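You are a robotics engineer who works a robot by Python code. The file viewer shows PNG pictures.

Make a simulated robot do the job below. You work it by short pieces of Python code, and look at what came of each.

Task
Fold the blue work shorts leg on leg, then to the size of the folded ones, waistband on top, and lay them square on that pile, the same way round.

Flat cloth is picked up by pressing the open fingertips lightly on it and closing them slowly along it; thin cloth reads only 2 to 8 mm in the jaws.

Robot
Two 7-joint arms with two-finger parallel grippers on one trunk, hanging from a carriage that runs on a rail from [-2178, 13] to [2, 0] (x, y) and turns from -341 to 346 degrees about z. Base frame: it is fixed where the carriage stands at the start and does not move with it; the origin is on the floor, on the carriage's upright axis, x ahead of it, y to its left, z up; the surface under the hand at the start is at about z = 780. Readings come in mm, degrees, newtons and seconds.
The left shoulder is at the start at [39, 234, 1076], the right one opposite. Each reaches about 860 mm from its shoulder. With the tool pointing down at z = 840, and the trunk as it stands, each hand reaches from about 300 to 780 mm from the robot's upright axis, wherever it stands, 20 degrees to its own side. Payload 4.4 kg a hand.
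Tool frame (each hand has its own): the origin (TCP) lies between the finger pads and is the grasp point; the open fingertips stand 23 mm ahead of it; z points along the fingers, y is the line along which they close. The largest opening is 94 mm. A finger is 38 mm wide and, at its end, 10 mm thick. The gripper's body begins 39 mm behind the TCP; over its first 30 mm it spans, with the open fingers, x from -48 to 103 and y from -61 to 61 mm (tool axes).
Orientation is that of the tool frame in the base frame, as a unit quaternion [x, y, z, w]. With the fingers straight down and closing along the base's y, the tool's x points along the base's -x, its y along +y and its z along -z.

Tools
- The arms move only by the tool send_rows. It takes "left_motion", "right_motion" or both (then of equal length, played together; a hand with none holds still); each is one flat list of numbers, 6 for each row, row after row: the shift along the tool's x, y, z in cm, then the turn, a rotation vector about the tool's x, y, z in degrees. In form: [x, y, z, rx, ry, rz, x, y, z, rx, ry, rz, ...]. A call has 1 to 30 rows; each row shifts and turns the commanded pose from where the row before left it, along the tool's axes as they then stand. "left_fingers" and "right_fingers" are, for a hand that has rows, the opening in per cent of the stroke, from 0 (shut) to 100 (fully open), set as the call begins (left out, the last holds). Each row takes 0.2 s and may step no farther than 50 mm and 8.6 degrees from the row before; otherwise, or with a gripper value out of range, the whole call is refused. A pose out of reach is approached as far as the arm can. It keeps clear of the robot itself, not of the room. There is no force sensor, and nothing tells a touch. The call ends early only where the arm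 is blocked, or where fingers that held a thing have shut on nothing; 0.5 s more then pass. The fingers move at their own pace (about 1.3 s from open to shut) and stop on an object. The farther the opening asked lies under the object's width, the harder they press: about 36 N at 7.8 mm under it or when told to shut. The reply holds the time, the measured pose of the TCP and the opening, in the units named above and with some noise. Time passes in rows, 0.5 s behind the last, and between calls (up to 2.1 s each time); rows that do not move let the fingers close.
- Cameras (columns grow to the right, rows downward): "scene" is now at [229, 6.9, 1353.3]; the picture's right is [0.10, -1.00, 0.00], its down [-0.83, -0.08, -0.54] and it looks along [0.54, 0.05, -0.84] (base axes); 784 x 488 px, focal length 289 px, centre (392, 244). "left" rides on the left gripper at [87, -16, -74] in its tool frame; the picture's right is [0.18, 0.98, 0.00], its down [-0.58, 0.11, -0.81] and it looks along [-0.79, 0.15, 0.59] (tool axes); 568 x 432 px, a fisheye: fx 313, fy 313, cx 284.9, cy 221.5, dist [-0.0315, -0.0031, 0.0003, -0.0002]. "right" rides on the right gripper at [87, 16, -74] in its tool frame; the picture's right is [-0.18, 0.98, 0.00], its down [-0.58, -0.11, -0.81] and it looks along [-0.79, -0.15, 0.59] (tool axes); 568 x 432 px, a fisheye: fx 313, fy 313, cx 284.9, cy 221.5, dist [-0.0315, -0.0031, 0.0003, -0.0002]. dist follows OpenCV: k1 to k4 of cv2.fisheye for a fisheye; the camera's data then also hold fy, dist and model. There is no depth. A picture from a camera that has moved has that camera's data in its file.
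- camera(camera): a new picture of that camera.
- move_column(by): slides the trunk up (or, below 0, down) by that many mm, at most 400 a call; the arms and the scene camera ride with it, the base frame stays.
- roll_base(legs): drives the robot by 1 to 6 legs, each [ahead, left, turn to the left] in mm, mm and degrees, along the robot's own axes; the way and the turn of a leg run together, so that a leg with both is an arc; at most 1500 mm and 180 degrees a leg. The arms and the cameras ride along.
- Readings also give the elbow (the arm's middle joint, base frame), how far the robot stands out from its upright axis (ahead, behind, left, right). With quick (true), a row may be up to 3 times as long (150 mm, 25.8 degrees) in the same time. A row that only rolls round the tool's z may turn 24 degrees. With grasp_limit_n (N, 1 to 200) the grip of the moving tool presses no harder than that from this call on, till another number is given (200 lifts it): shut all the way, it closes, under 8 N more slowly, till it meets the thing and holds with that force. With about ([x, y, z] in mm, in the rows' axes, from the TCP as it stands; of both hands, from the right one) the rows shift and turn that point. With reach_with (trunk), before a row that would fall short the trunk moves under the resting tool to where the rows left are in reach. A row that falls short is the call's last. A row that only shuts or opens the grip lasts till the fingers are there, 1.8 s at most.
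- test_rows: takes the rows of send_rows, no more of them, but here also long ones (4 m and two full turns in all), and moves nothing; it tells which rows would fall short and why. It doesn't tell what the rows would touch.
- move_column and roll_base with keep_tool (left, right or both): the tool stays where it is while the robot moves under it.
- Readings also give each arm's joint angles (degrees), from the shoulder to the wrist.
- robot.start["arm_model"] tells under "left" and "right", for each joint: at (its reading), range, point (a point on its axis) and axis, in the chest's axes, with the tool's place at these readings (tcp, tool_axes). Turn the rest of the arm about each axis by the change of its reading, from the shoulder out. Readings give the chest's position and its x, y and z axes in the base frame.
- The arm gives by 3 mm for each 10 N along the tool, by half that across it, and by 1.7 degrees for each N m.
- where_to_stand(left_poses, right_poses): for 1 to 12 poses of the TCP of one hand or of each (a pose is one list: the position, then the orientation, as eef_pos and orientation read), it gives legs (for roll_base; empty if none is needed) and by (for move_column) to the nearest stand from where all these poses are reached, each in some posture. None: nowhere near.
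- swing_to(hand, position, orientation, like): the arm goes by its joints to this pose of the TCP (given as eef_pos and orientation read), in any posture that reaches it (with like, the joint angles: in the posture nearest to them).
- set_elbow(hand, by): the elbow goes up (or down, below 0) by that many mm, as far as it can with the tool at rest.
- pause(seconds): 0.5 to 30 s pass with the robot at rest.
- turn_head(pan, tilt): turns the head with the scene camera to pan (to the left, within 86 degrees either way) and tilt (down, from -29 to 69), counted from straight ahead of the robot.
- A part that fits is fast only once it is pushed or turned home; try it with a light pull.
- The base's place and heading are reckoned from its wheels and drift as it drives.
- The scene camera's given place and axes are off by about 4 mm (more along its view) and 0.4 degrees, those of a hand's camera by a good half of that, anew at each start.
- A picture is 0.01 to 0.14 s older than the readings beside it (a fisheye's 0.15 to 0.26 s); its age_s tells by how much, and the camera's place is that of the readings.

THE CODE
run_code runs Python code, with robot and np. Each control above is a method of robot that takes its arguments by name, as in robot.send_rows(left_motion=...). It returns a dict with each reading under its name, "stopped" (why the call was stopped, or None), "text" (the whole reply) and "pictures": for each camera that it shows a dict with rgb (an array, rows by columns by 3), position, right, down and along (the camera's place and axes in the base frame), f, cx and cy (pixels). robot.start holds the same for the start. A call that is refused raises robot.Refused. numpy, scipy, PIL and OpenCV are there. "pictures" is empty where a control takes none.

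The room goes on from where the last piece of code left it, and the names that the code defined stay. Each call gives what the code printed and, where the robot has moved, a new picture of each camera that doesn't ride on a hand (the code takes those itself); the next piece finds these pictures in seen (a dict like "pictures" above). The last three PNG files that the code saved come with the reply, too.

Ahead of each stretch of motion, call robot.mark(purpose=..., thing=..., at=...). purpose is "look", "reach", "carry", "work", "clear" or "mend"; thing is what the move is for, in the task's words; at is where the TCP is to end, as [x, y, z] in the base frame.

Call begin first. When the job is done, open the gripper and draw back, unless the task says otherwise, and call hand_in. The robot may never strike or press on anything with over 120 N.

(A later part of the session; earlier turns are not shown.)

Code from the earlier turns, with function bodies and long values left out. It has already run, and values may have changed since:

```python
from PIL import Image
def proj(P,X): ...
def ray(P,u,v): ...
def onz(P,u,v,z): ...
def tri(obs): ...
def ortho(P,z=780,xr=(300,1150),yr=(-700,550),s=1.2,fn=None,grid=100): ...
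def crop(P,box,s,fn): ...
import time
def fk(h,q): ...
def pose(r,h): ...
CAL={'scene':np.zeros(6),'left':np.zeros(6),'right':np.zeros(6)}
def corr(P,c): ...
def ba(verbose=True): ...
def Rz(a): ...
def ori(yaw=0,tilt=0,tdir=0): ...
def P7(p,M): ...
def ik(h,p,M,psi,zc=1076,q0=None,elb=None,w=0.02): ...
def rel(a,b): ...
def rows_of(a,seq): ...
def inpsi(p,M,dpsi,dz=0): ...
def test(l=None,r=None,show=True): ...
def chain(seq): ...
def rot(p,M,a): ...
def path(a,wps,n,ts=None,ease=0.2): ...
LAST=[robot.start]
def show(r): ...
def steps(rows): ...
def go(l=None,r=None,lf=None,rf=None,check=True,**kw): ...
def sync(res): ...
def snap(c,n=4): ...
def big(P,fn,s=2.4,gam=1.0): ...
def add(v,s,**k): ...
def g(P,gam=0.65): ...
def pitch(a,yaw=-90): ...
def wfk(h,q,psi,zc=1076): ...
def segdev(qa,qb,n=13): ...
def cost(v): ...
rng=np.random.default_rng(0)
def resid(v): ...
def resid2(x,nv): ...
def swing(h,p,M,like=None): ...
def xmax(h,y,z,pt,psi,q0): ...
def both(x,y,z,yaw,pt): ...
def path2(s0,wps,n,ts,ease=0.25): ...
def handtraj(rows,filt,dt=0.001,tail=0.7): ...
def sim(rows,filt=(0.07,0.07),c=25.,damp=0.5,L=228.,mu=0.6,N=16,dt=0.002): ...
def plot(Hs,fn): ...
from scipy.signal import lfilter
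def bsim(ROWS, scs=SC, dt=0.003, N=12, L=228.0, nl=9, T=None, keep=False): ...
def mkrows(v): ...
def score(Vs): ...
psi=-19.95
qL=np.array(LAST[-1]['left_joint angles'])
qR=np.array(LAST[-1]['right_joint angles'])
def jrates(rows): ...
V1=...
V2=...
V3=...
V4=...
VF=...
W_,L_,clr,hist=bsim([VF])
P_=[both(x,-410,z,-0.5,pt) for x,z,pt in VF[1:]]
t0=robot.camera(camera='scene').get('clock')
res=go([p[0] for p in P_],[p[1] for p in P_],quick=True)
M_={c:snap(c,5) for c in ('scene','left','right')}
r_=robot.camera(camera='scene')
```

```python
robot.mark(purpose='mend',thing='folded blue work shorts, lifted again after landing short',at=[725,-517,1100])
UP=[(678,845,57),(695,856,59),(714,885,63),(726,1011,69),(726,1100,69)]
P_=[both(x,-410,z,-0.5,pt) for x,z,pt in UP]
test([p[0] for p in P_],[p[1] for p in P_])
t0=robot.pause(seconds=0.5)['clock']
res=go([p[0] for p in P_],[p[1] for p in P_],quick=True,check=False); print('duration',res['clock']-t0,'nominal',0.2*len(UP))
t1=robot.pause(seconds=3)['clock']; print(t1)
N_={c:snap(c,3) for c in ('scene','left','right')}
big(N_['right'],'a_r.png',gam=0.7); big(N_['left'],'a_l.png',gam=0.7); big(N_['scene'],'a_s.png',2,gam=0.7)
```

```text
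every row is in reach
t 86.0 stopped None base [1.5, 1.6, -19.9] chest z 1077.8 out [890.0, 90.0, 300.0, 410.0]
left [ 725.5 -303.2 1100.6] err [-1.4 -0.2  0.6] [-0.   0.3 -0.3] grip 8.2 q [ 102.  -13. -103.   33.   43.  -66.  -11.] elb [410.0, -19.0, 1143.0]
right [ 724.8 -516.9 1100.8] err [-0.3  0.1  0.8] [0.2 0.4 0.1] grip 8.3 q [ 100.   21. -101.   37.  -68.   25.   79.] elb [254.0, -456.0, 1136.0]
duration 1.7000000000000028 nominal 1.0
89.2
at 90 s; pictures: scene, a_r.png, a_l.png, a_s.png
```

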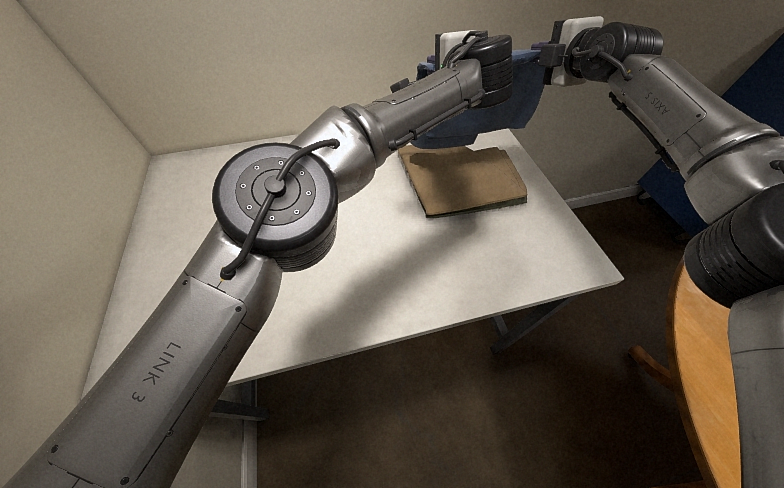

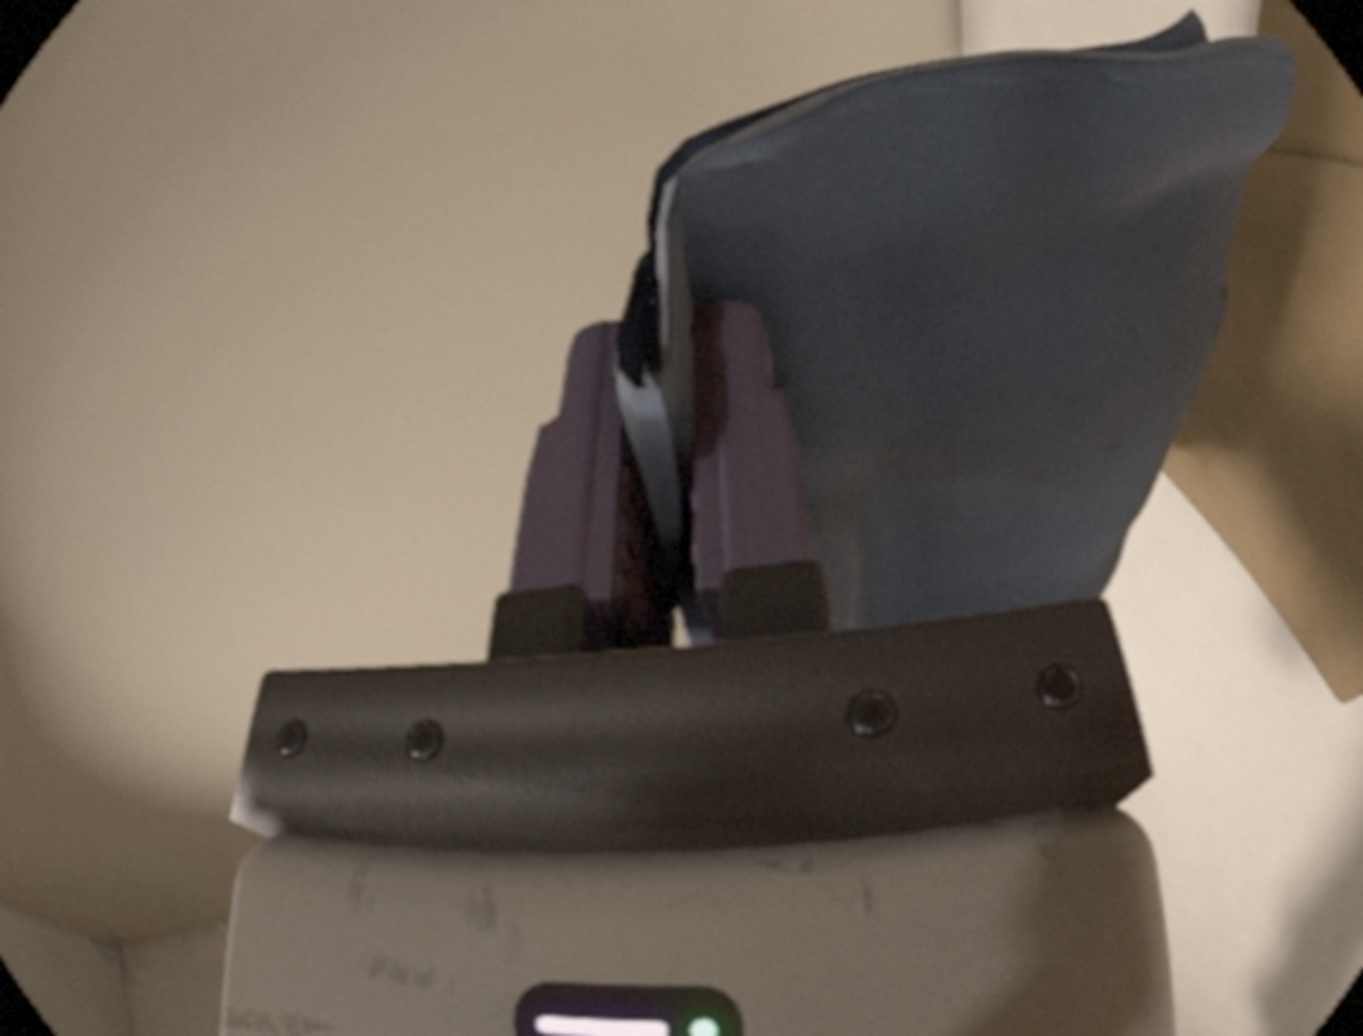

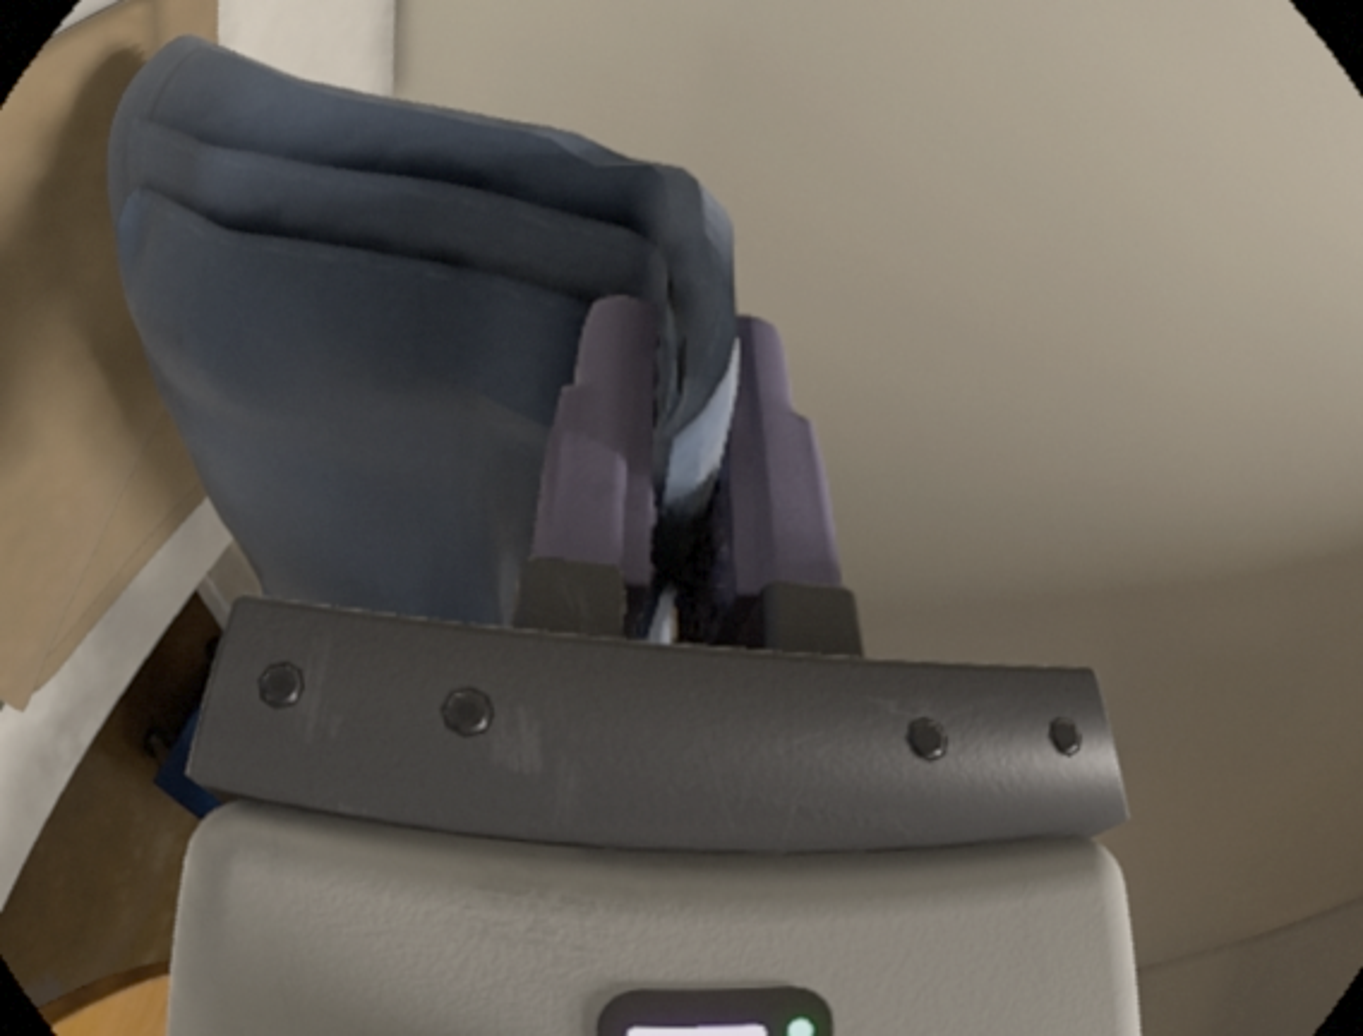

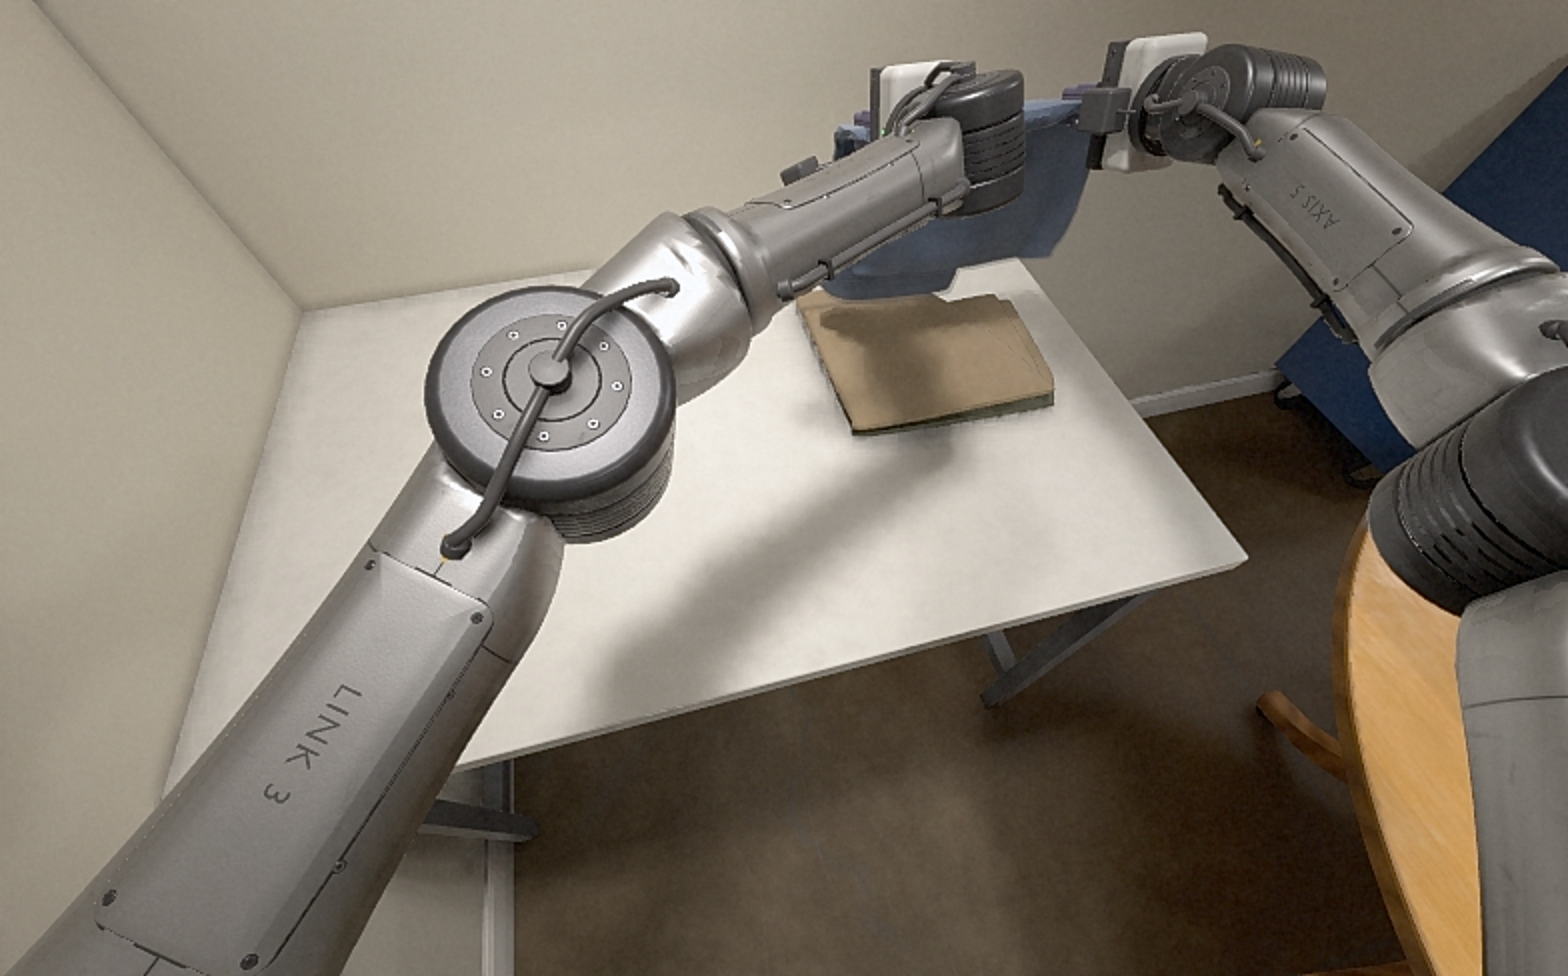

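```python
Cs,Cl,Cr=[corr(N_[c],CAL[c]) for c in ('scene','left','right')]
print('wb left',tri([(Cs,838/2,297/2),(Cl,135/2.4,80/2.4)]))
print('hem right',tri([(Cs,1052/2,257/2),(Cr,1288/2.4,55/2.4)]))
print('wb right',tri([(Cs,951/2,286/2),(Cr,1226/2.4,292/2.4)]))
BK=[(604,1113,47),(484,1100,26)]
P_=[both(x,-410,z,-0.5,pt) for x,z,pt in BK]
test([p[0] for p in P_],[p[1] for p in P_])
t0=robot.pause(seconds=0.5)['clock']
res=go([p[0] for p in P_],[p[1] for p in P_],quick=True,check=False); print('duration',res['clock']-t0,'nominal',0.2*len(BK))
SEQ=[robot.camera(camera='scene')['pictures']['scene'] for i in range(12)]
t1=robot.pause(seconds=0.5)['clock']; print('12 pictures + pause',t1-res['clock'],[p['age_s'] for p in SEQ])
im=Image.new('RGB',(4*390,3*330))
for i,p in enumerate(SEQ): im.paste(Image.fromarray(g(p)['rgb']).crop((400,90,660,310)).resize((390,330),Image.BICUBIC),(390*(i%4),330*(i//4)))
im.save('seq.png')
```

```text
wb left (array([ 807.62837307, -303.09310713,  851.20933855]), [array([-2.2,  0.3]), array([0.1, 5.9])])
hem right (array([ 743.7378324 , -562.7095496 ,  913.22693621]), [array([-0.7, -0.9]), array([ 3.8, -0.1])])
wb right (array([ 770.42824983, -450.29438913,  870.53491426]), [array([-0.3, -0.5]), array([1.4, 0.1])])
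every row is in reach
t 92.3 stopped None base [1.4, 1.6, -19.9] chest z 1077.5 out [660.0, 90.0, 300.0, 570.0]
left [ 484.4 -302.8 1100.9] err [-0.5  0.2  0.9] [-0.2 -0.7 -0. ] grip 8.1 q [ 105.   -6.  -82.   69.   75. -103.    2.] elb [425.0, 17.0, 1177.0]
right [ 482.5 -516.9 1100.7] err [-0.6  0.1  0.7] [ 0.2 -0.5  0.2] grip 8.1 q [ 128.   46. -122.   84.  -70.   64.  102.] elb [85.0, -550.0, 1235.0]
duration 1.3999999999999915 nominal 0.4
12 pictures + pause 5.400000000000006 [0.044, 0.034, 0.047, 0.041, 0.044, 0.034, 0.037, 0.027, 0.051, 0.041, 0.021, 0.021]
at 98 s; pictures: scene, seq.png
```

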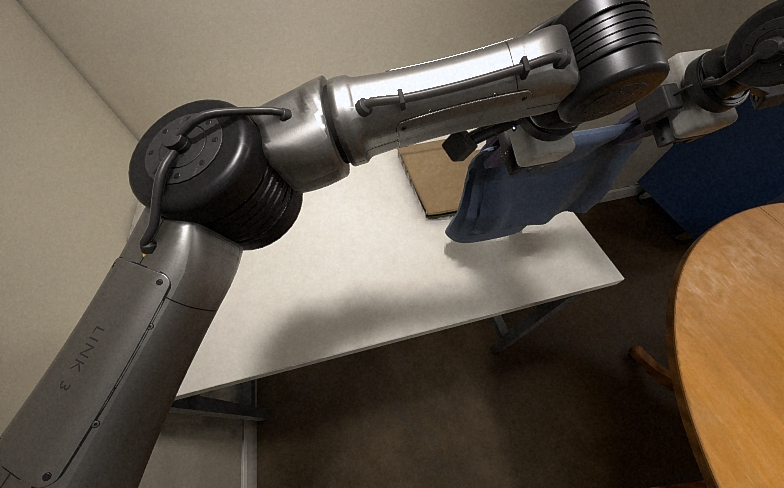

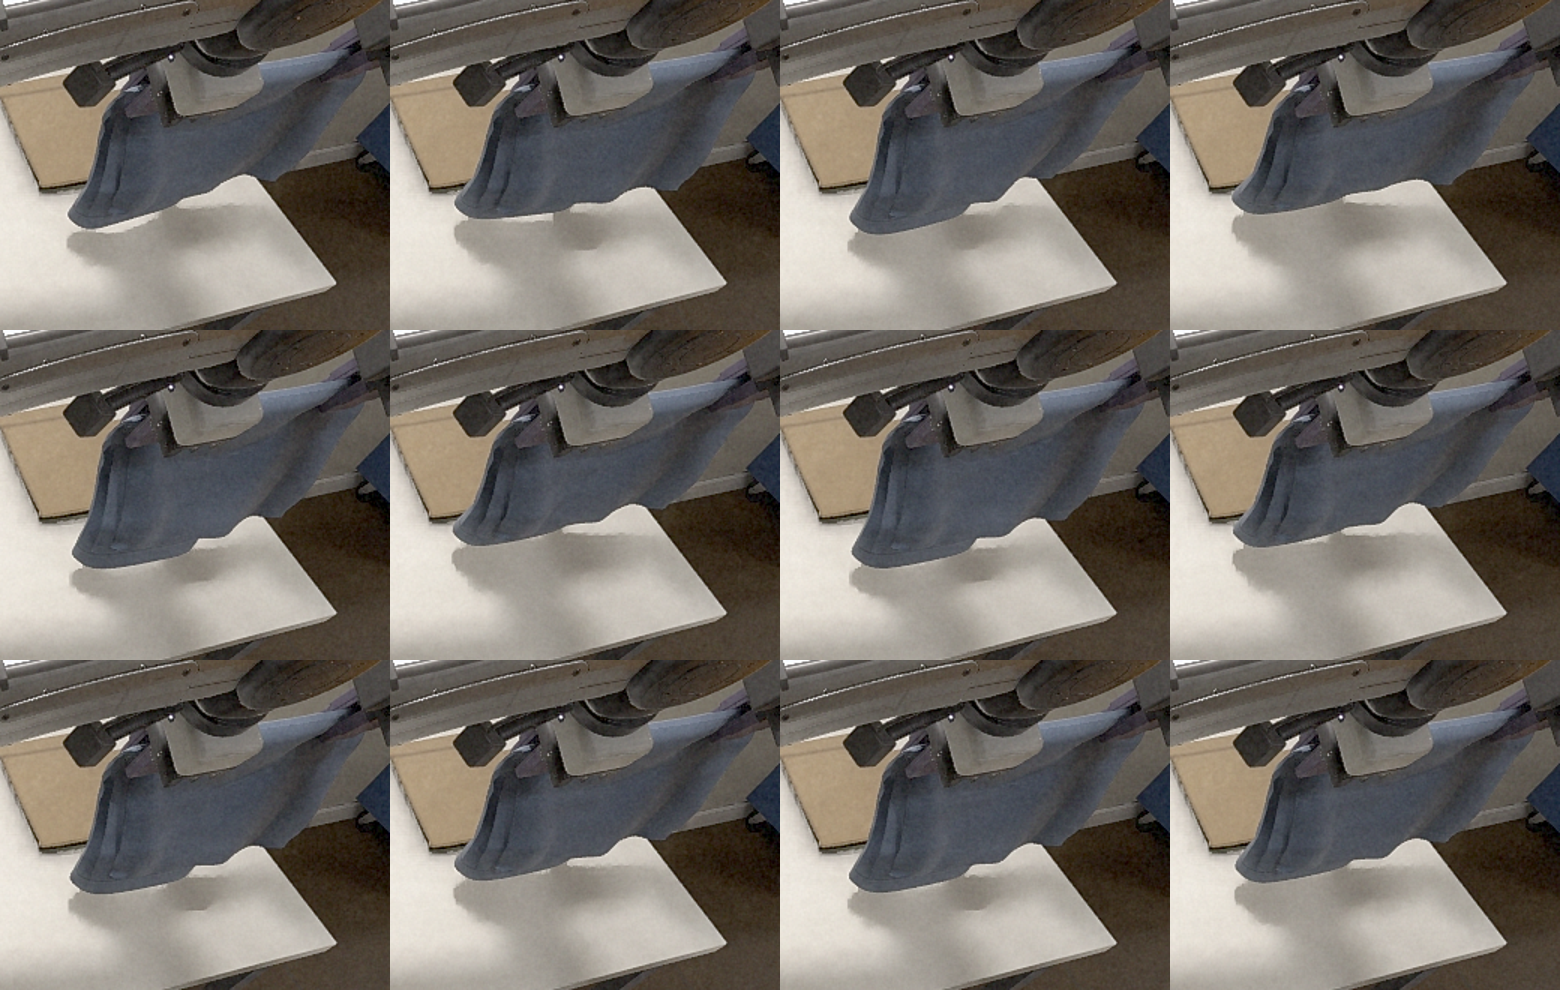

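```python
import inspect
qL=np.array(LAST[-1]['left_joint angles']); qR=np.array(LAST[-1]['right_joint angles'])
SC2=[((0.05,0.05),25.,0.3),((0.08,0.08),25.,0.7),((0.11,0.11),20.,1.0),((0.08,0.08),45.,0.5),((0.17,0.02),32.,0.8),((0.08,0.08),15.,0.5)]
dd=np.array([702.8,700.3,692.5,679.4,637.9,540.3,440]);ee=np.array([10,20,30,40,60,90,112.])
shL=Rz(psi)@[40,234.4,0]+[-1.3,0,1078]; shR=Rz(psi)@[40,-234.4,0]+[-1.3,0,1078]
def q4s(Rw):
    wx=Rw[...,0]-162*np.sin(np.radians(Rw[...,2])); wz=Rw[...,1]+162*np.cos(np.radians(Rw[...,2]))
    return [np.interp(np.sqrt((wx-s[0])**2+(y-s[1])**2+(wz-s[2])**2),dd[::-1],ee[::-1]) for s,y in ((shL,-303),(shR,-517))]
NV=9
def mkrows(v): return np.c_[np.r_[484,v[:NV],680,662],np.r_[1100,v[NV:2*NV],846,841],np.r_[26,v[2*NV:],58,56]]
def score(Vs):
    Rw=np.array([mkrows(v) for v in Vs]); W_,L_,clr,_=bsim(Rw,SC2,L=238.,T=2.25)
    W_=np.nan_to_num(W_,nan=700);L_=np.nan_to_num(L_,nan=700)
    c=np.maximum(0,935-W_[...,0])**2+2*np.maximum(0,880-L_[...,0])**2+0.5*np.maximum(0,W_[...,0]-962)**2+(np.maximum(0,W_[...,1]-100)/15)**2+3*np.maximum(0,32-clr)**2
    d=np.diff(Rw,axis=1);st=np.linalg.norm(d[...,:2],axis=2)
    pen=3*(np.maximum(0,st-112)**2).sum(1)+3*(np.maximum(0,np.abs(d[...,0])-78)**2).sum(1)+60*(np.maximum(0,np.abs(d[...,2])-10.5)**2).sum(1)+0.003*(np.diff(d[...,:2],axis=1)**2).sum((1,2))+0.1*(np.diff(d[...,2],axis=1)**2).sum(1)
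    for q in q4s(Rw): pen+=60*(np.maximum(0,np.abs(np.diff(q,axis=1))-12)**2).sum(1)+60*(np.maximum(0,31-q)**2).sum(1)
    return c.mean(1)+pen
mu=np.r_[[560,636,636,636,684,724,724,712,696],[1105,1110,1115,1115,1105,1075,980,885,856],[36,46,47,48,58,68,68,63,60.]]
lo_=np.r_[np.full(NV,484.),np.full(NV,848.),np.full(NV,26.)];hi_=np.r_[np.full(NV,728.),np.full(NV,1135.),[70,70,70,70,70,72,70,65,61]]
sg=np.r_[np.full(NV,8.),np.full(NV,10.),np.full(NV,1.5)]
t0=time.time()
for it in range(60):
    Vs=np.clip(mu+sg*rng.normal(size=(56,3*NV)),lo_,hi_);Vs[0]=mu;sc=score(Vs);o=np.argsort(sc)[:12];mu=Vs[o].mean(0);sg=0.7*sg+0.3*(Vs[o].std(0)+np.r_[np.full(2*NV,0.7),np.full(NV,0.15)])
    if it==0: print(sc[0])
    if time.time()-t0>150: break
RW=mkrows(mu).round(); print(it,sc[0].round());print(RW.T,np.round(q4s(RW)))
W_,L_,clr,hist=bsim([RW],SC2,L=238.,keep=True);print(W_[0].round(2).T,L_[0].round(2).T,clr.round())
```

```text
33505.32677706722
59 4258.0
[[ 484.  567.  636.  568.  604.  682.  724.  727.  702.  686.  680.  662.]
 [1100. 1092. 1087. 1081. 1133. 1063. 1085.  969.  855.  857.  846.  841.]
 [  26.   37.   48.   38.   48.   60.   71.   69.   64.   59.   58.   56.]] [[68. 60. 50. 61. 55. 46. 35. 33. 32. 38. 39. 44.]
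 [83. 71. 60. 72. 65. 52. 40. 37. 39. 45. 46. 52.]]
[[ 924.02  922.59  878.11  924.41  898.37  924.03]
 [-841.04 -408.96  175.99 -647.27 -263.59 -467.18]
 [ 919.31  962.3  1009.6   957.47  988.74  955.85]
 [   1.59    1.57    1.52    1.58    1.53    1.58]] [[ 871.97  855.86  827.28  858.92  833.39  858.59]
 [-814.73 -580.9  -296.44 -814.54 -491.23 -603.78]
 [ 921.02  950.98  974.22  950.98  969.8   947.72]
 [   1.58    1.59    1.59    1.59    1.57    1.59]] [[23. 21. 16. 25. 24. 21.]]
at 98 s; pictures: none, as the robot has not moved
```

```python
def rep(RW,fn=None,scs=SC2,which=(1,2)):
    W_,L_,clr,hist=bsim([RW],scs,L=238.,keep=True,T=0.2*len(RW)+0.2)
    print(' waist x',W_[0,:,0].round(),'vx',W_[0,:,1].round(-1),'t',W_[0,:,3].round(2),'\n hems',L_[0,:,0].round(),'clr',clr[0].round(),'dq4',np.abs(np.diff(q4s(np.array(RW,float)),axis=1)).max(1).round(),'minq4',np.min(q4s(np.array(RW,float))).round())
    return [np.array([h[0][k] for h in hist]) for k in which],[np.array([h[1][k] for h in hist]) for k in which]
hold=[(484,1100,26),(560,1105,36),(636,1110,46),(636,1115,47),(636,1115,48),(684,1110,58),(724,1100,68),(724,1100,68),(724,1100,68),(724,1100,68)]
Hw,Hl=rep(hold)
for H_ in Hw: print([(round(i*0.003,2),int(H_[i,-1,0]),int(H_[i,-1,1])) for i in range(0,len(H_),33)])
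back=[(484,1100,26),(560,1105,36),(636,1110,46),(610,1115,44),(590,1115,43),(662,1110,55),(722,1100,67),(724,1100,68),(724,1100,68),(724,1100,68)]
Hw2,Hl=rep(back)
for H_ in Hw2: print([(round(i*0.003,2),int(H_[i,-1,0]),int(H_[i,-1,1])) for i in range(0,len(H_),33)])
plot([h[::1][::1][::1] for h in Hw+Hw2],'sim.png')
```

```text
waist x [nan nan nan nan nan nan] vx [nan nan nan nan nan nan] t [nan nan nan nan nan nan] 
 hems [nan nan nan nan nan nan] clr [46. 46. 45. 46. 45. 45.] dq4 [14. 15.] minq4 32.0
[(0.0, 495, 841), (0.1, 495, 841), (0.2, 495, 845), (0.3, 494, 854), (0.4, 527, 860), (0.49, 603, 854), (0.59, 685, 861), (0.69, 742, 879), (0.79, 747, 882), (0.89, 699, 865), (0.99, 623, 865), (1.09, 581, 888), (1.19, 601, 887), (1.29, 680, 861), (1.39, 791, 860), (1.49, 859, 885), (1.58, 862, 887), (1.68, 805, 861), (1.78, 712, 856), (1.88, 654, 873), (1.98, 652, 874), (2.08, 701, 858), (2.18, 778, 855)]
[(0.0, 494, 841), (0.1, 494, 841), (0.2, 495, 843), (0.3, 494, 849), (0.4, 513, 856), (0.49, 567, 854), (0.59, 637, 854), (0.69, 699, 865), (0.79, 725, 873), (0.89, 706, 867), (0.99, 657, 860), (1.09, 611, 870), (1.19, 609, 878), (1.29, 655, 866), (1.39, 734, 855), (1.49, 806, 865), (1.58, 832, 873), (1.68, 809, 863), (1.78, 751, 853), (1.88, 696, 859), (1.98, 678, 863), (2.08, 697, 858), (2.18, 743, 853)]
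 waist x [nan nan nan nan nan nan] vx [nan nan nan nan nan nan] t [nan nan nan nan nan nan] 
 hems [nan nan nan nan nan nan] clr [46. 46. 45. 46. 45. 45.] dq4 [14. 17.] minq4 32.0
[(0.0, 495, 841), (0.1, 495, 841), (0.2, 495, 845), (0.3, 494, 854), (0.4, 527, 860), (0.49, 603, 854), (0.59, 685, 862), (0.69, 741, 887), (0.79, 735, 892), (0.89, 666, 866), (0.99, 564, 870), (1.09, 515, 912), (1.19, 544, 915), (1.29, 646, 869), (1.39, 806, 866), (1.49, 892, 911), (1.58, 898, 914), (1.68, 835, 873), (1.78, 708, 857), (1.88, 626, 889), (1.98, 618, 894), (2.08, 673, 866), (2.18, 780, 856)]
[(0.0, 494, 841), (0.1, 494, 841), (0.2, 495, 843), (0.3, 494, 849), (0.4, 513, 856), (0.49, 567, 854), (0.59, 637, 855), (0.69, 699, 869), (0.79, 718, 880), (0.89, 683, 869), (0.99, 611, 860), (1.09, 550, 881), (1.19, 551, 896), (1.29, 613, 875), (1.39, 726, 854), (1.49, 828, 875), (1.58, 862, 890), (1.68, 835, 873), (1.78, 757, 853), (1.88, 679, 863), (1.98, 652, 874), (2.08, 675, 865), (2.18, 738, 853)]
at 98 s; pictures: sim.png
```

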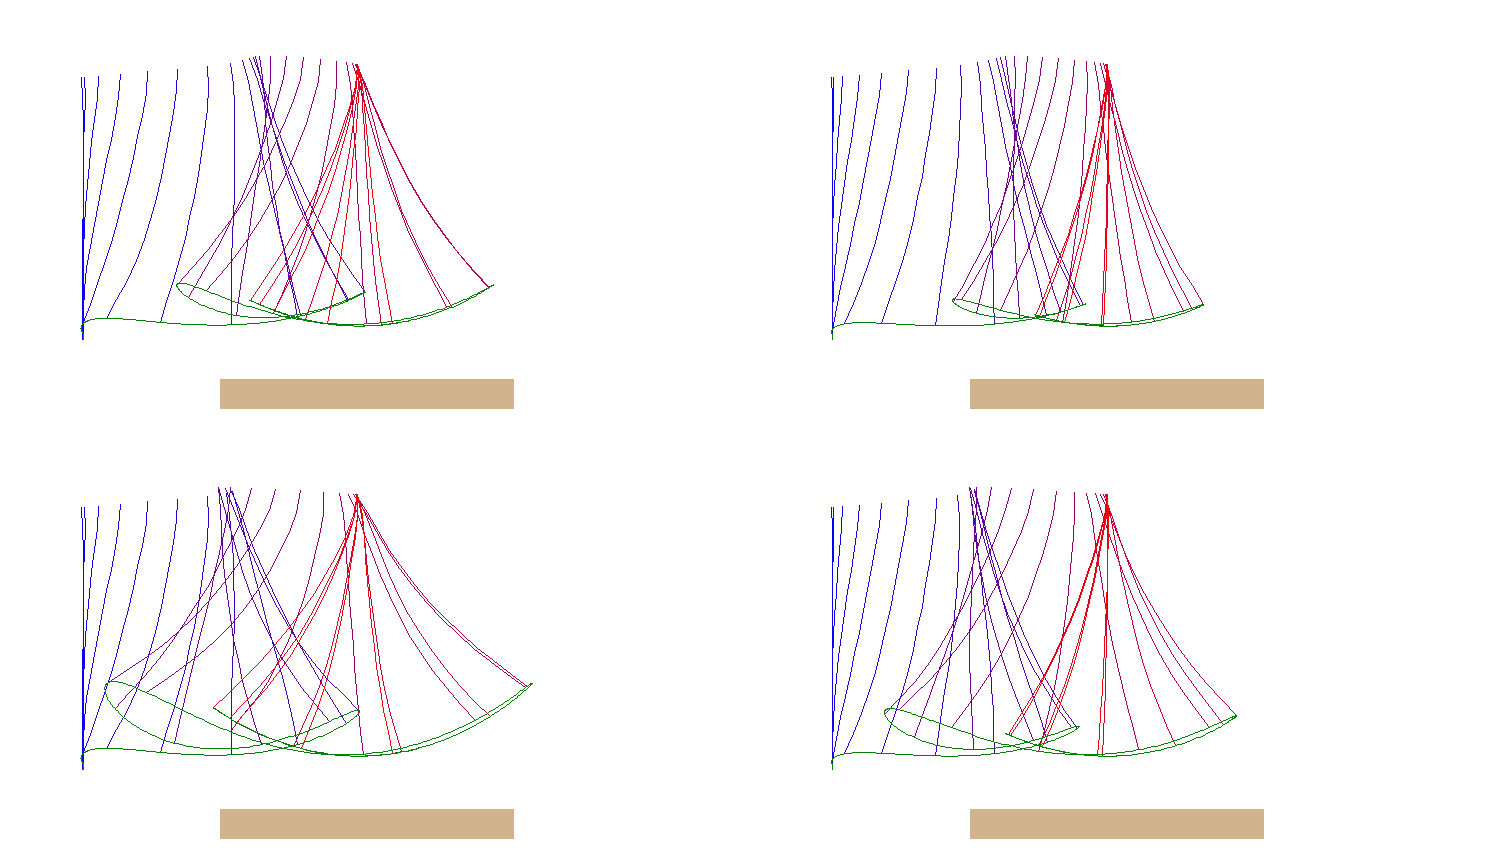

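```python
def bsim2(ROWS,scs,dt=0.003,N=12,L=238.,nl=9,T=None,keep=False):
    ROWS=np.asarray(ROWS,float); nb,nr,_=ROWS.shape; t=np.arange(0,T or 0.2*(nr-1)+0.1,dt); tk=0.2*np.arange(nr)
    U=[];pp=[]
    for b in range(nb):
        u0=np.stack([np.interp(t,tk,ROWS[b,:,i]) for i in range(3)],1)
        for filt,c,dm,gs,qd in scs:
            u=u0
            for tau in filt: a=dt/(tau+dt); u=lfilter([a],[1,-(1-a)],u-u0[0],axis=0)+u0[0]
            U.append(u);pp.append((c,dm,gs,qd))
    U=np.array(U);cs,ds,gs,qd=np.array(pp).T;B_=len(U);l=L/N
    dirs=np.stack([np.sin(np.radians(U[...,2])),-np.cos(np.radians(U[...,2]))],-1); Pb=U[...,:2]+23*dirs; Pa=Pb-l*dirs
    Gv=np.stack([0*gs,-9810*gs],1)[:,None]
    def mk(n,m,bs): return dict(n=n,w=1/m,Bs=9810*cs[:,None]**3*bs[None]/l**4)
    m=np.where(np.arange(1,N+1)<nl,2.,1.); m[nl-1]=1.5; m[-2:]*=1.2; m[-1]*=.5; W=mk(N,m,np.where(np.arange(N)<nl,2.,1.))
    m=np.ones(nl); m[-1]=.5; Lg=mk(nl,m,np.ones(nl))
    def step(Md,X,V,a,b,dmp,fl):
        w=Md['w'];n_=Md['n'];Bs=Md['Bs'][...,None]
        Y=np.concatenate([a[:,None],b[:,None],X+0.003*V],1); Y[:,:2]+=0.003*V[:,:1]; k=(Y[:,:-2]-2*Y[:,1:-1]+Y[:,2:])*Bs
        F=np.zeros_like(Y);F[:,:-2]-=k;F[:,1:-1]+=2*k;F[:,2:]-=k
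        V=V+dt*(F[:,2:]*w[:,None]+Gv-(dmp[:,None,None]+qd[:,None,None]*np.linalg.norm(V,axis=2,keepdims=True)/1000)*V);Xn=X+dt*V;w0=np.r_[0,w]
        for it in range(2):
            pen=np.maximum(0,fl-Xn[...,1]);Xn[...,1]+=pen;dx=Xn[...,0]-X[...,0];Xn[...,0]-=np.sign(dx)*np.minimum(np.abs(dx),0.6*pen)
            D_=np.diff(np.concatenate([b[:,None],Xn],1),axis=1);n=np.linalg.norm(D_,axis=2);e=D_/n[...,None]
            off=-(e[:,:-1]*e[:,1:]).sum(2)*w[:-1];A_=np.zeros((B_,n_,n_));i_=np.arange(n_);A_[:,i_,i_]=w0[:-1]+w;A_[:,i_[:-1],i_[1:]]=off;A_[:,i_[1:],i_[:-1]]=off
            lam=np.linalg.solve(A_,(n-l)[...,None]);G_=lam*e;G2=G_.copy();G2[:,:-1]-=G_[:,1:];Xn-=w[:,None]*G2
        return Xn,(Xn-X)/dt
    X=Pb[:,0,None]+np.stack([np.zeros(N),-l*np.arange(1,N+1)],1);V=np.zeros_like(X)
    for i in range(150): X,V=step(W,X,V,Pa[:,0],Pb[:,0],ds*0+16,808)
    landW=np.full((B_,4),np.nan);landL=np.full((B_,4),np.nan);Xl=X[:,:nl].copy();Vl=V[:,:nl].copy();clr=np.full(B_,1e3);hist=[]
    for i in range(len(t)):
        X,V=step(W,X,V,Pa[:,i],Pb[:,i],ds,808);air=np.isnan(landW[:,0])
        if not air.all(): Xl,Vl=step(Lg,Xl,Vl,Pa[:,i],Pb[:,i],ds,808)
        Xl[air]=X[air,:nl];Vl[air]=V[air,:nl]
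        mid=air&(X[:,-1,0]>600)&(X[:,-1,0]<850)&(V[:,-1,0]>0); clr[mid]=np.minimum(clr[mid],X[mid,:,1].min(1)-808)
        h=air&(X[...,1].min(1)<811);landW[h]=np.c_[X[h,-1,0],V[h,-1,0],U[h,i,1],np.full(h.sum(),t[i])]
        h=np.isnan(landL[:,0])&(Xl[...,1].min(1)<812);landL[h]=np.c_[Xl[h,-1,0],Vl[h,-1,0],U[h,i,1],np.full(h.sum(),t[i])]
        if keep: hist.append((np.concatenate([Pb[:,i,None],X],1),np.concatenate([Pb[:,i,None],Xl],1)))
    sh=(nb,len(scs)); return landW.reshape(*sh,4),landL.reshape(*sh,4),clr.reshape(sh),hist
# period of the model, and the period seen in the picture series
for c in (15,25,35,45):
    _,_,_,h=bsim2([[(600,1150,26),(620,1150,26),(640,1150,26)]],[((0.05,0.05),c,0.1,1,0)],T=4,keep=True)
    x=np.array([a[0][0,-1,0] for a in h])[200:]; x-=x.mean(); zc=np.where((x[:-1]<0)&(x[1:]>=0))[0]; print(c,np.diff(zc).mean()*0.003)
def lowest(p,cols):
    a=p['rgb'].astype(int); m=(a[...,2]>a[...,0]+6)&(a[...,2]>25); return [max([r for r in range(170,270) if m[r,c]] or [0]) for c in cols]
for p in SEQ: print(lowest(p,(455,470,490,510,560,575)))
```

```text
15 0.7899999999999999
25 0.7839999999999999
35 0.771
45 0.756
[239, 237, 232, 225, 195, 207]
[229, 223, 227, 228, 207, 209]
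[242, 243, 240, 234, 202, 207]
[227, 227, 220, 220, 197, 210]
[241, 247, 244, 240, 213, 208]
[230, 231, 221, 219, 193, 206]
[239, 246, 243, 240, 213, 213]
[231, 229, 224, 221, 193, 205]
[241, 241, 240, 236, 211, 211]
[234, 232, 227, 224, 195, 208]
[241, 242, 238, 235, 207, 208]
[235, 234, 225, 226, 198, 209]
at 98 s; pictures: none, as the robot has not moved
```

```python
SER=[]
for i,w in enumerate([0.5,0.6,0.7,0.5,0.8,0.55,0.65,0.5,0.75,0.6,0.5,0.7]):
    c=robot.pause(seconds=w)['clock']; p=robot.camera(camera='scene')['pictures']['scene']; SER.append((c,p))
def edge(p,c0,c1):
    a=p['rgb'].astype(float)[205:262,c0:c1]; b=(a[...,2]-a[...,0]); return np.clip((b+4)/14,0,1).sum(0).mean()
for c,p in SER: print(c,p['age_s'],round(edge(p,465,510),2))
print([round(edge(p,465,510),2) for p in SEQ])
```

```text
99.8 0.031 29.29
100.7 0.031 28.86
101.6 0.031 28.48
102.1 0.041 28.2
102.9 0.041 28.27
103.5 0.041 28.4
104.2 0.041 28.31
104.7 0.051 28.36
105.5 0.051 28.53
106.1 0.051 28.41
106.6 0.028 28.43
107.3 0.028 28.39
[np.float64(26.54), np.float64(24.57), np.float64(34.18), np.float64(19.18), np.float64(38.47), np.float64(19.53), np.float64(37.45), np.float64(20.71), np.float64(34.28), np.float64(23.25), np.float64(33.16), np.float64(25.12)]
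at 107 s; pictures: scene
```

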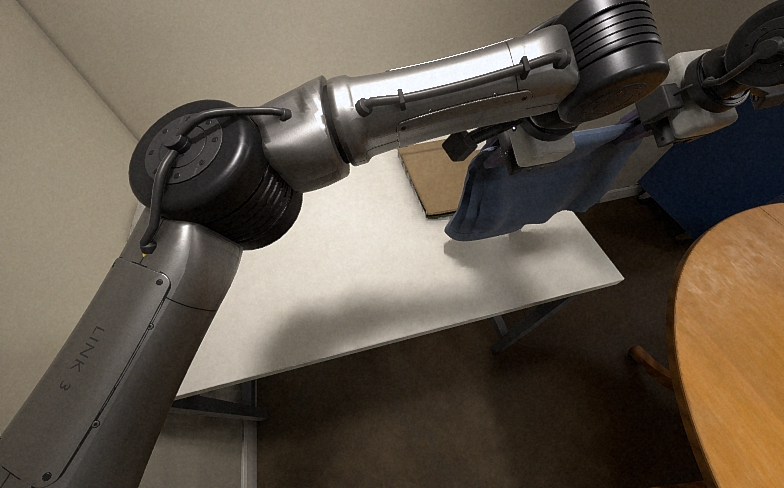

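```python
SC3=[((0.05,0.05),25.,0.8,1.0,0.3),((0.08,0.08),30.,1.0,1.13,0.5),((0.10,0.10),25.,1.0,1.13,0.8),((0.08,0.08),50.,1.0,1.0,0.5),((0.08,0.08),25.,1.0,0.92,0.5),((0.16,0.02),35.,1.0,1.08,1.2),((0.04,0.04),40.,1.0,1.1,0.2)]
NV=13
def mkrows(v):
    x=np.r_[484,v[:NV],682,664]
    z=np.r_[1100,1112,1122,1126,1126,1126,1126,1126,v[NV:NV+6],848,843]
    pt=np.r_[np.interp(x[:11],[484,600,726],[26,45,69]),70,v[NV+6],v[NV+7],58,56]
    return np.c_[x,z,pt]
def resid_b(Vs):
    Rw=np.array([mkrows(v) for v in Vs]); W_,L_,clr,_=bsim2(Rw,SC3,L=240.,T=2.85)
    W_=np.nan_to_num(W_,nan=700);L_=np.nan_to_num(L_,nan=700)
    d=np.diff(Rw,axis=1);st=np.linalg.norm(d[...,:2],axis=2)
    o=[0.4*np.maximum(0,945-W_[...,0]),0.6*np.maximum(0,885-L_[...,0]),np.maximum(0,W_[...,1]-50)/40,0.8*np.maximum(0,42-clr),
       2*np.maximum(0,st-124),2*np.maximum(0,np.abs(d[...,0])-76),8*np.maximum(0,np.abs(d[...,2])-12),0.04*np.diff(d[...,0],axis=1),0.05*np.diff(d[...,1],axis=1)]
    for q in q4s(Rw): o+=[8*np.maximum(0,np.abs(np.diff(q,axis=1))-14),8*np.maximum(0,31-q)]
    return np.concatenate(o,1)
v=np.r_[[555,620,580,545,612,678,638,600,668,722,726,712,696],[1126,1118,1090,985,875,855],[64,60.]]
lo_=np.r_[np.full(NV,484.),np.full(6,850.),55,55];hi_=np.r_[np.full(NV,728.),np.full(6,1140.),68,63]
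lam=0.05;t0=time.time()
for it in range(25):
    n=len(v);h=np.r_[np.full(n-2,2.5),.7,.7];Rr_=resid_b([v]+[v+h[i]*np.eye(n)[i] for i in range(n)]+[v-h[i]*np.eye(n)[i] for i in range(n)]);r0=Rr_[0];Jm=((Rr_[1:n+1]-Rr_[n+1:])/(2*h[:,None])).T
    cand=[np.clip(v-s*np.linalg.solve(Jm.T@Jm+l_*np.eye(n),Jm.T@r0),lo_,hi_) for l_ in (0.02,0.1,0.5,2,8) for s in (1,0.4)]
    cs_=(resid_b(cand)**2).sum(1)
    if cs_.min()<(r0**2).sum()-0.5: v=cand[int(cs_.argmin())]
    else: break
    if time.time()-t0>200: break
RW=mkrows(v).round();print(it,(r0**2).sum().round());print(RW.T,np.round(q4s(RW)))
def rep2(RW,scs=SC3,L=240.,which=(1,2,4,6)):
    W_,L_,clr,hist=bsim2([RW],scs,L=L,keep=True,T=0.2*len(RW)+0.2)
    print(' waist x',W_[0,:,0].round(),'vx',W_[0,:,1].round(-1),'t',W_[0,:,3].round(2),'\n hems',L_[0,:,0].round(),'clr',clr[0].round(),'dq4',np.abs(np.diff(q4s(np.array(RW,float)),axis=1)).max(1).round(),'minq4',np.min(q4s(np.array(RW,float))).round())
    return [np.array([h[0][k] for h in hist]) for k in which],[np.array([h[1][k] for h in hist]) for k in which]
Hw,Hl=rep2(RW); plot([h[560:] for h in Hw],'sim.png')
```

```text
12 10027.0
[[ 484.  549.  620.  584.  543.  619.  684.  619.  601.  679.  728.  728.  713.  696.  682.  664.]
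 [1100. 1112. 1122. 1126. 1126. 1126. 1126. 1126. 1140. 1127. 1098. 1011.  883.  854.  848.  843.]
 [  26.   37.   49.   42.   36.   49.   61.   49.   45.   60.   69.   70.   63.   60.   58.   56.]] [[68. 62. 52. 56. 61. 52. 42. 52. 52. 42. 31. 35. 30. 33. 39. 44.]
 [83. 74. 63. 67. 73. 63. 48. 63. 64. 49. 35. 39. 35. 41. 45. 52.]]
 waist x [938. 897. 875. 915. 902. 868. 923.] vx [-280. -310. -120. -130.  290.  -30. -360.] t [2.39 2.36 2.36 2.39 2.37 2.32 2.33] 
 hems [875. 832. 817. 851. 857. 818. 857.] clr [22. 43. 38. 44.  6. 31. 47.] dq4 [11. 15.] minq4 30.0
at 107 s; pictures: sim.png
```

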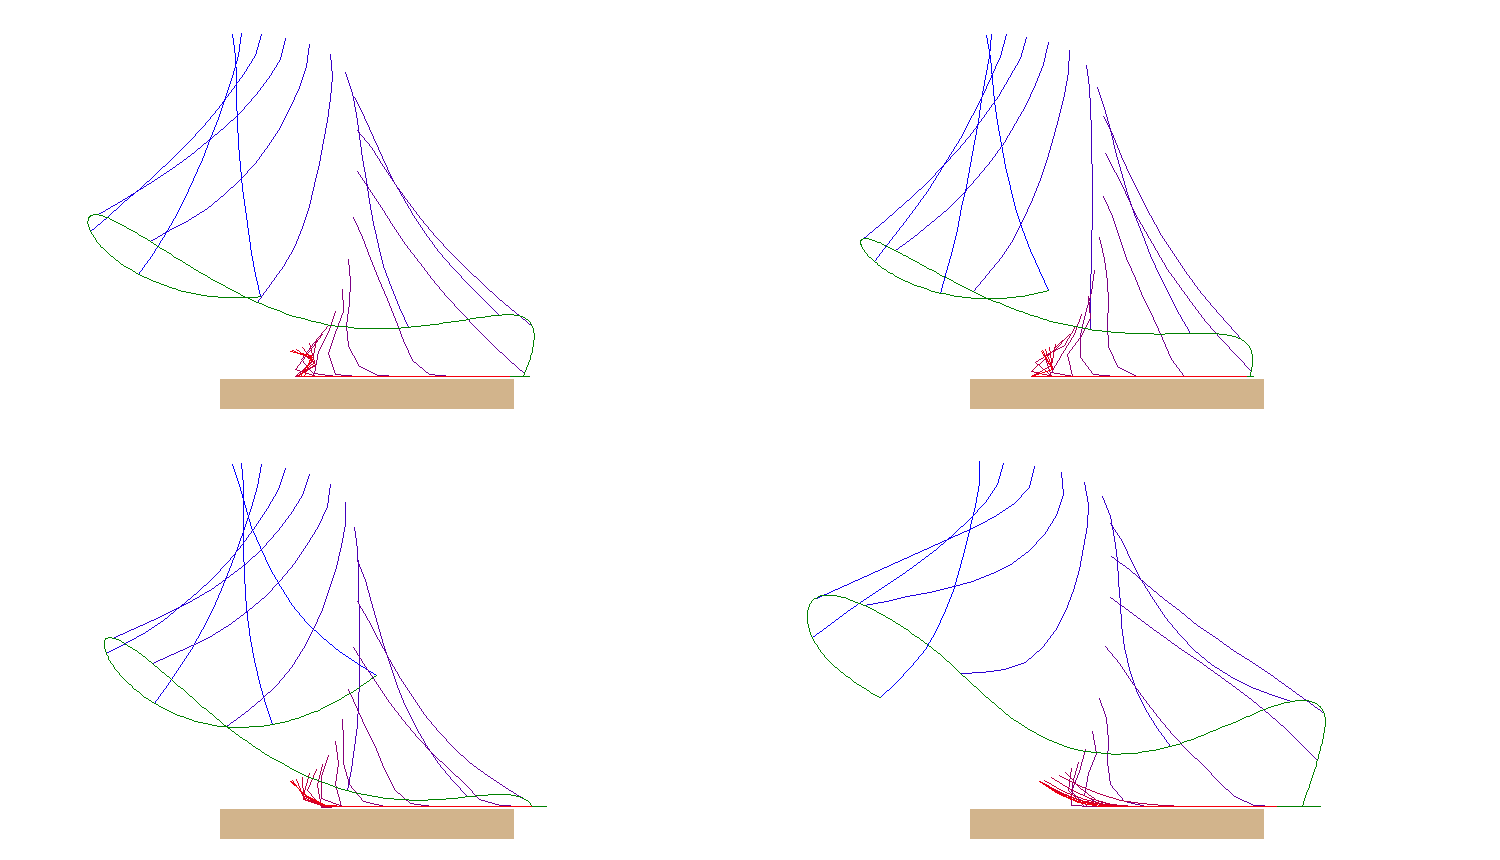

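```python
def qsim(wps,ts,c,mu,L=232.,N=20,dt=0.0015,dm=3.):
    t=np.arange(0,ts[-1]+0.4,dt); K=np.array(wps,float); U=np.stack([np.interp(t,ts,K[:,i]) for i in range(3)],1)
    cs=np.array(c,float);mu=np.array(mu,float)[:,None];B_=len(cs);l=L/N;s=np.arange(1,N+1)*l
    m=np.where(s<175,2.,1.);m[-1]*=.5;w=1/m;w0=np.r_[0,w];Bs=(9810*cs[:,None]**3*np.where(s-l<175,2.,1.)[None]/l**4)[...,None]
    dirs=np.stack([np.sin(np.radians(U[:,2])),-np.cos(np.radians(U[:,2]))],-1);Pb=U[:,:2]+23*dirs;Pa=Pb-l*dirs
    X=np.repeat((Pb[0]+np.stack([np.zeros(N),-s],1))[None],B_,0);V=np.zeros_like(X);hist=[];i_=np.arange(N)
    for i in list([0]*500)+list(range(len(t))):
        a=np.repeat(Pa[i][None,None],B_,0);b=np.repeat(Pb[i][None,None],B_,0)
        Y=np.concatenate([a,b,X],1);k=(Y[:,:-2]-2*Y[:,1:-1]+Y[:,2:])*Bs;F=np.zeros_like(Y);F[:,:-2]-=k;F[:,1:-1]+=2*k;F[:,2:]-=k
        V=V+dt*(F[:,2:]*w[:,None]+[0,-9810.]-(12 if i==0 else dm)*V);Xn=X+dt*V;acc=np.zeros((B_,N));fx=np.zeros((B_,N))
        for it in range(6):
            fl=np.where(Xn[...,0]>612,810.,np.maximum(785,810-(612-Xn[...,0])*0.8));pen=np.maximum(-acc,fl-Xn[...,1]);Xn[...,1]+=pen;acc+=pen
            nf=np.clip(fx-(Xn[...,0]-X[...,0]),-mu*acc,mu*acc);Xn[...,0]+=nf-fx;fx=nf
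            D_=np.diff(np.concatenate([b,Xn],1),axis=1);n=np.linalg.norm(D_,axis=2);e=D_/n[...,None]
            off=-(e[:,:-1]*e[:,1:]).sum(2)*w[:-1];A_=np.zeros((B_,N,N));A_[:,i_,i_]=w0[:-1]+w;A_[:,i_[:-1],i_[1:]]=off;A_[:,i_[1:],i_[:-1]]=off
            lam=np.linalg.solve(A_,(n-l)[...,None]);G_=lam*e;G2=G_.copy();G2[:,:-1]-=G_[:,1:];Xn-=w[:,None]*G2
        V=(Xn-X)/dt;X=Xn
        if i: hist.append(np.concatenate([b,X],1))
    return np.array(hist)
cs_=[16,20,25,30,16,20,25,30];mus=[.5]*4+[.8]*4
wps=[(738,1075,72),(730,1030,72),(720,1000,70),(700,940,68),(640,870,66),(575,838,66),(560,832,68),(642,832,68)];ts=[0,.5,.8,1.3,2,2.8,3.2,5]
Hq=qsim(wps,ts,cs_,mus)
for tt in (1.3,3.2,4,5.3): print(tt,Hq[int(tt/0.0015)-1,:,-1,0].round(),Hq[int(tt/0.0015)-1,:,3:,1].max(1).round())
plot([Hq[::8,k] for k in range(8)],'sim.png')
```

```text
1.3 [762. 766. 771. 774. 762. 765. 769. 773.] [897. 897. 898. 898. 897. 897. 898. 898.]
3.2 [742. 764. 770. 812. 742. 764. 770. 782.] [812. 812. 818. 813. 812. 811. 818. 822.]
4 [742. 766. 770. 847. 742. 765. 771. 846.] [810. 811. 810. 810. 810. 810. 810. 810.]
5.3 [742. 770. 785. 893. 742. 765. 778. 893.] [810. 833. 810. 811. 810. 821. 810. 811.]
at 107 s; pictures: sim.png
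```

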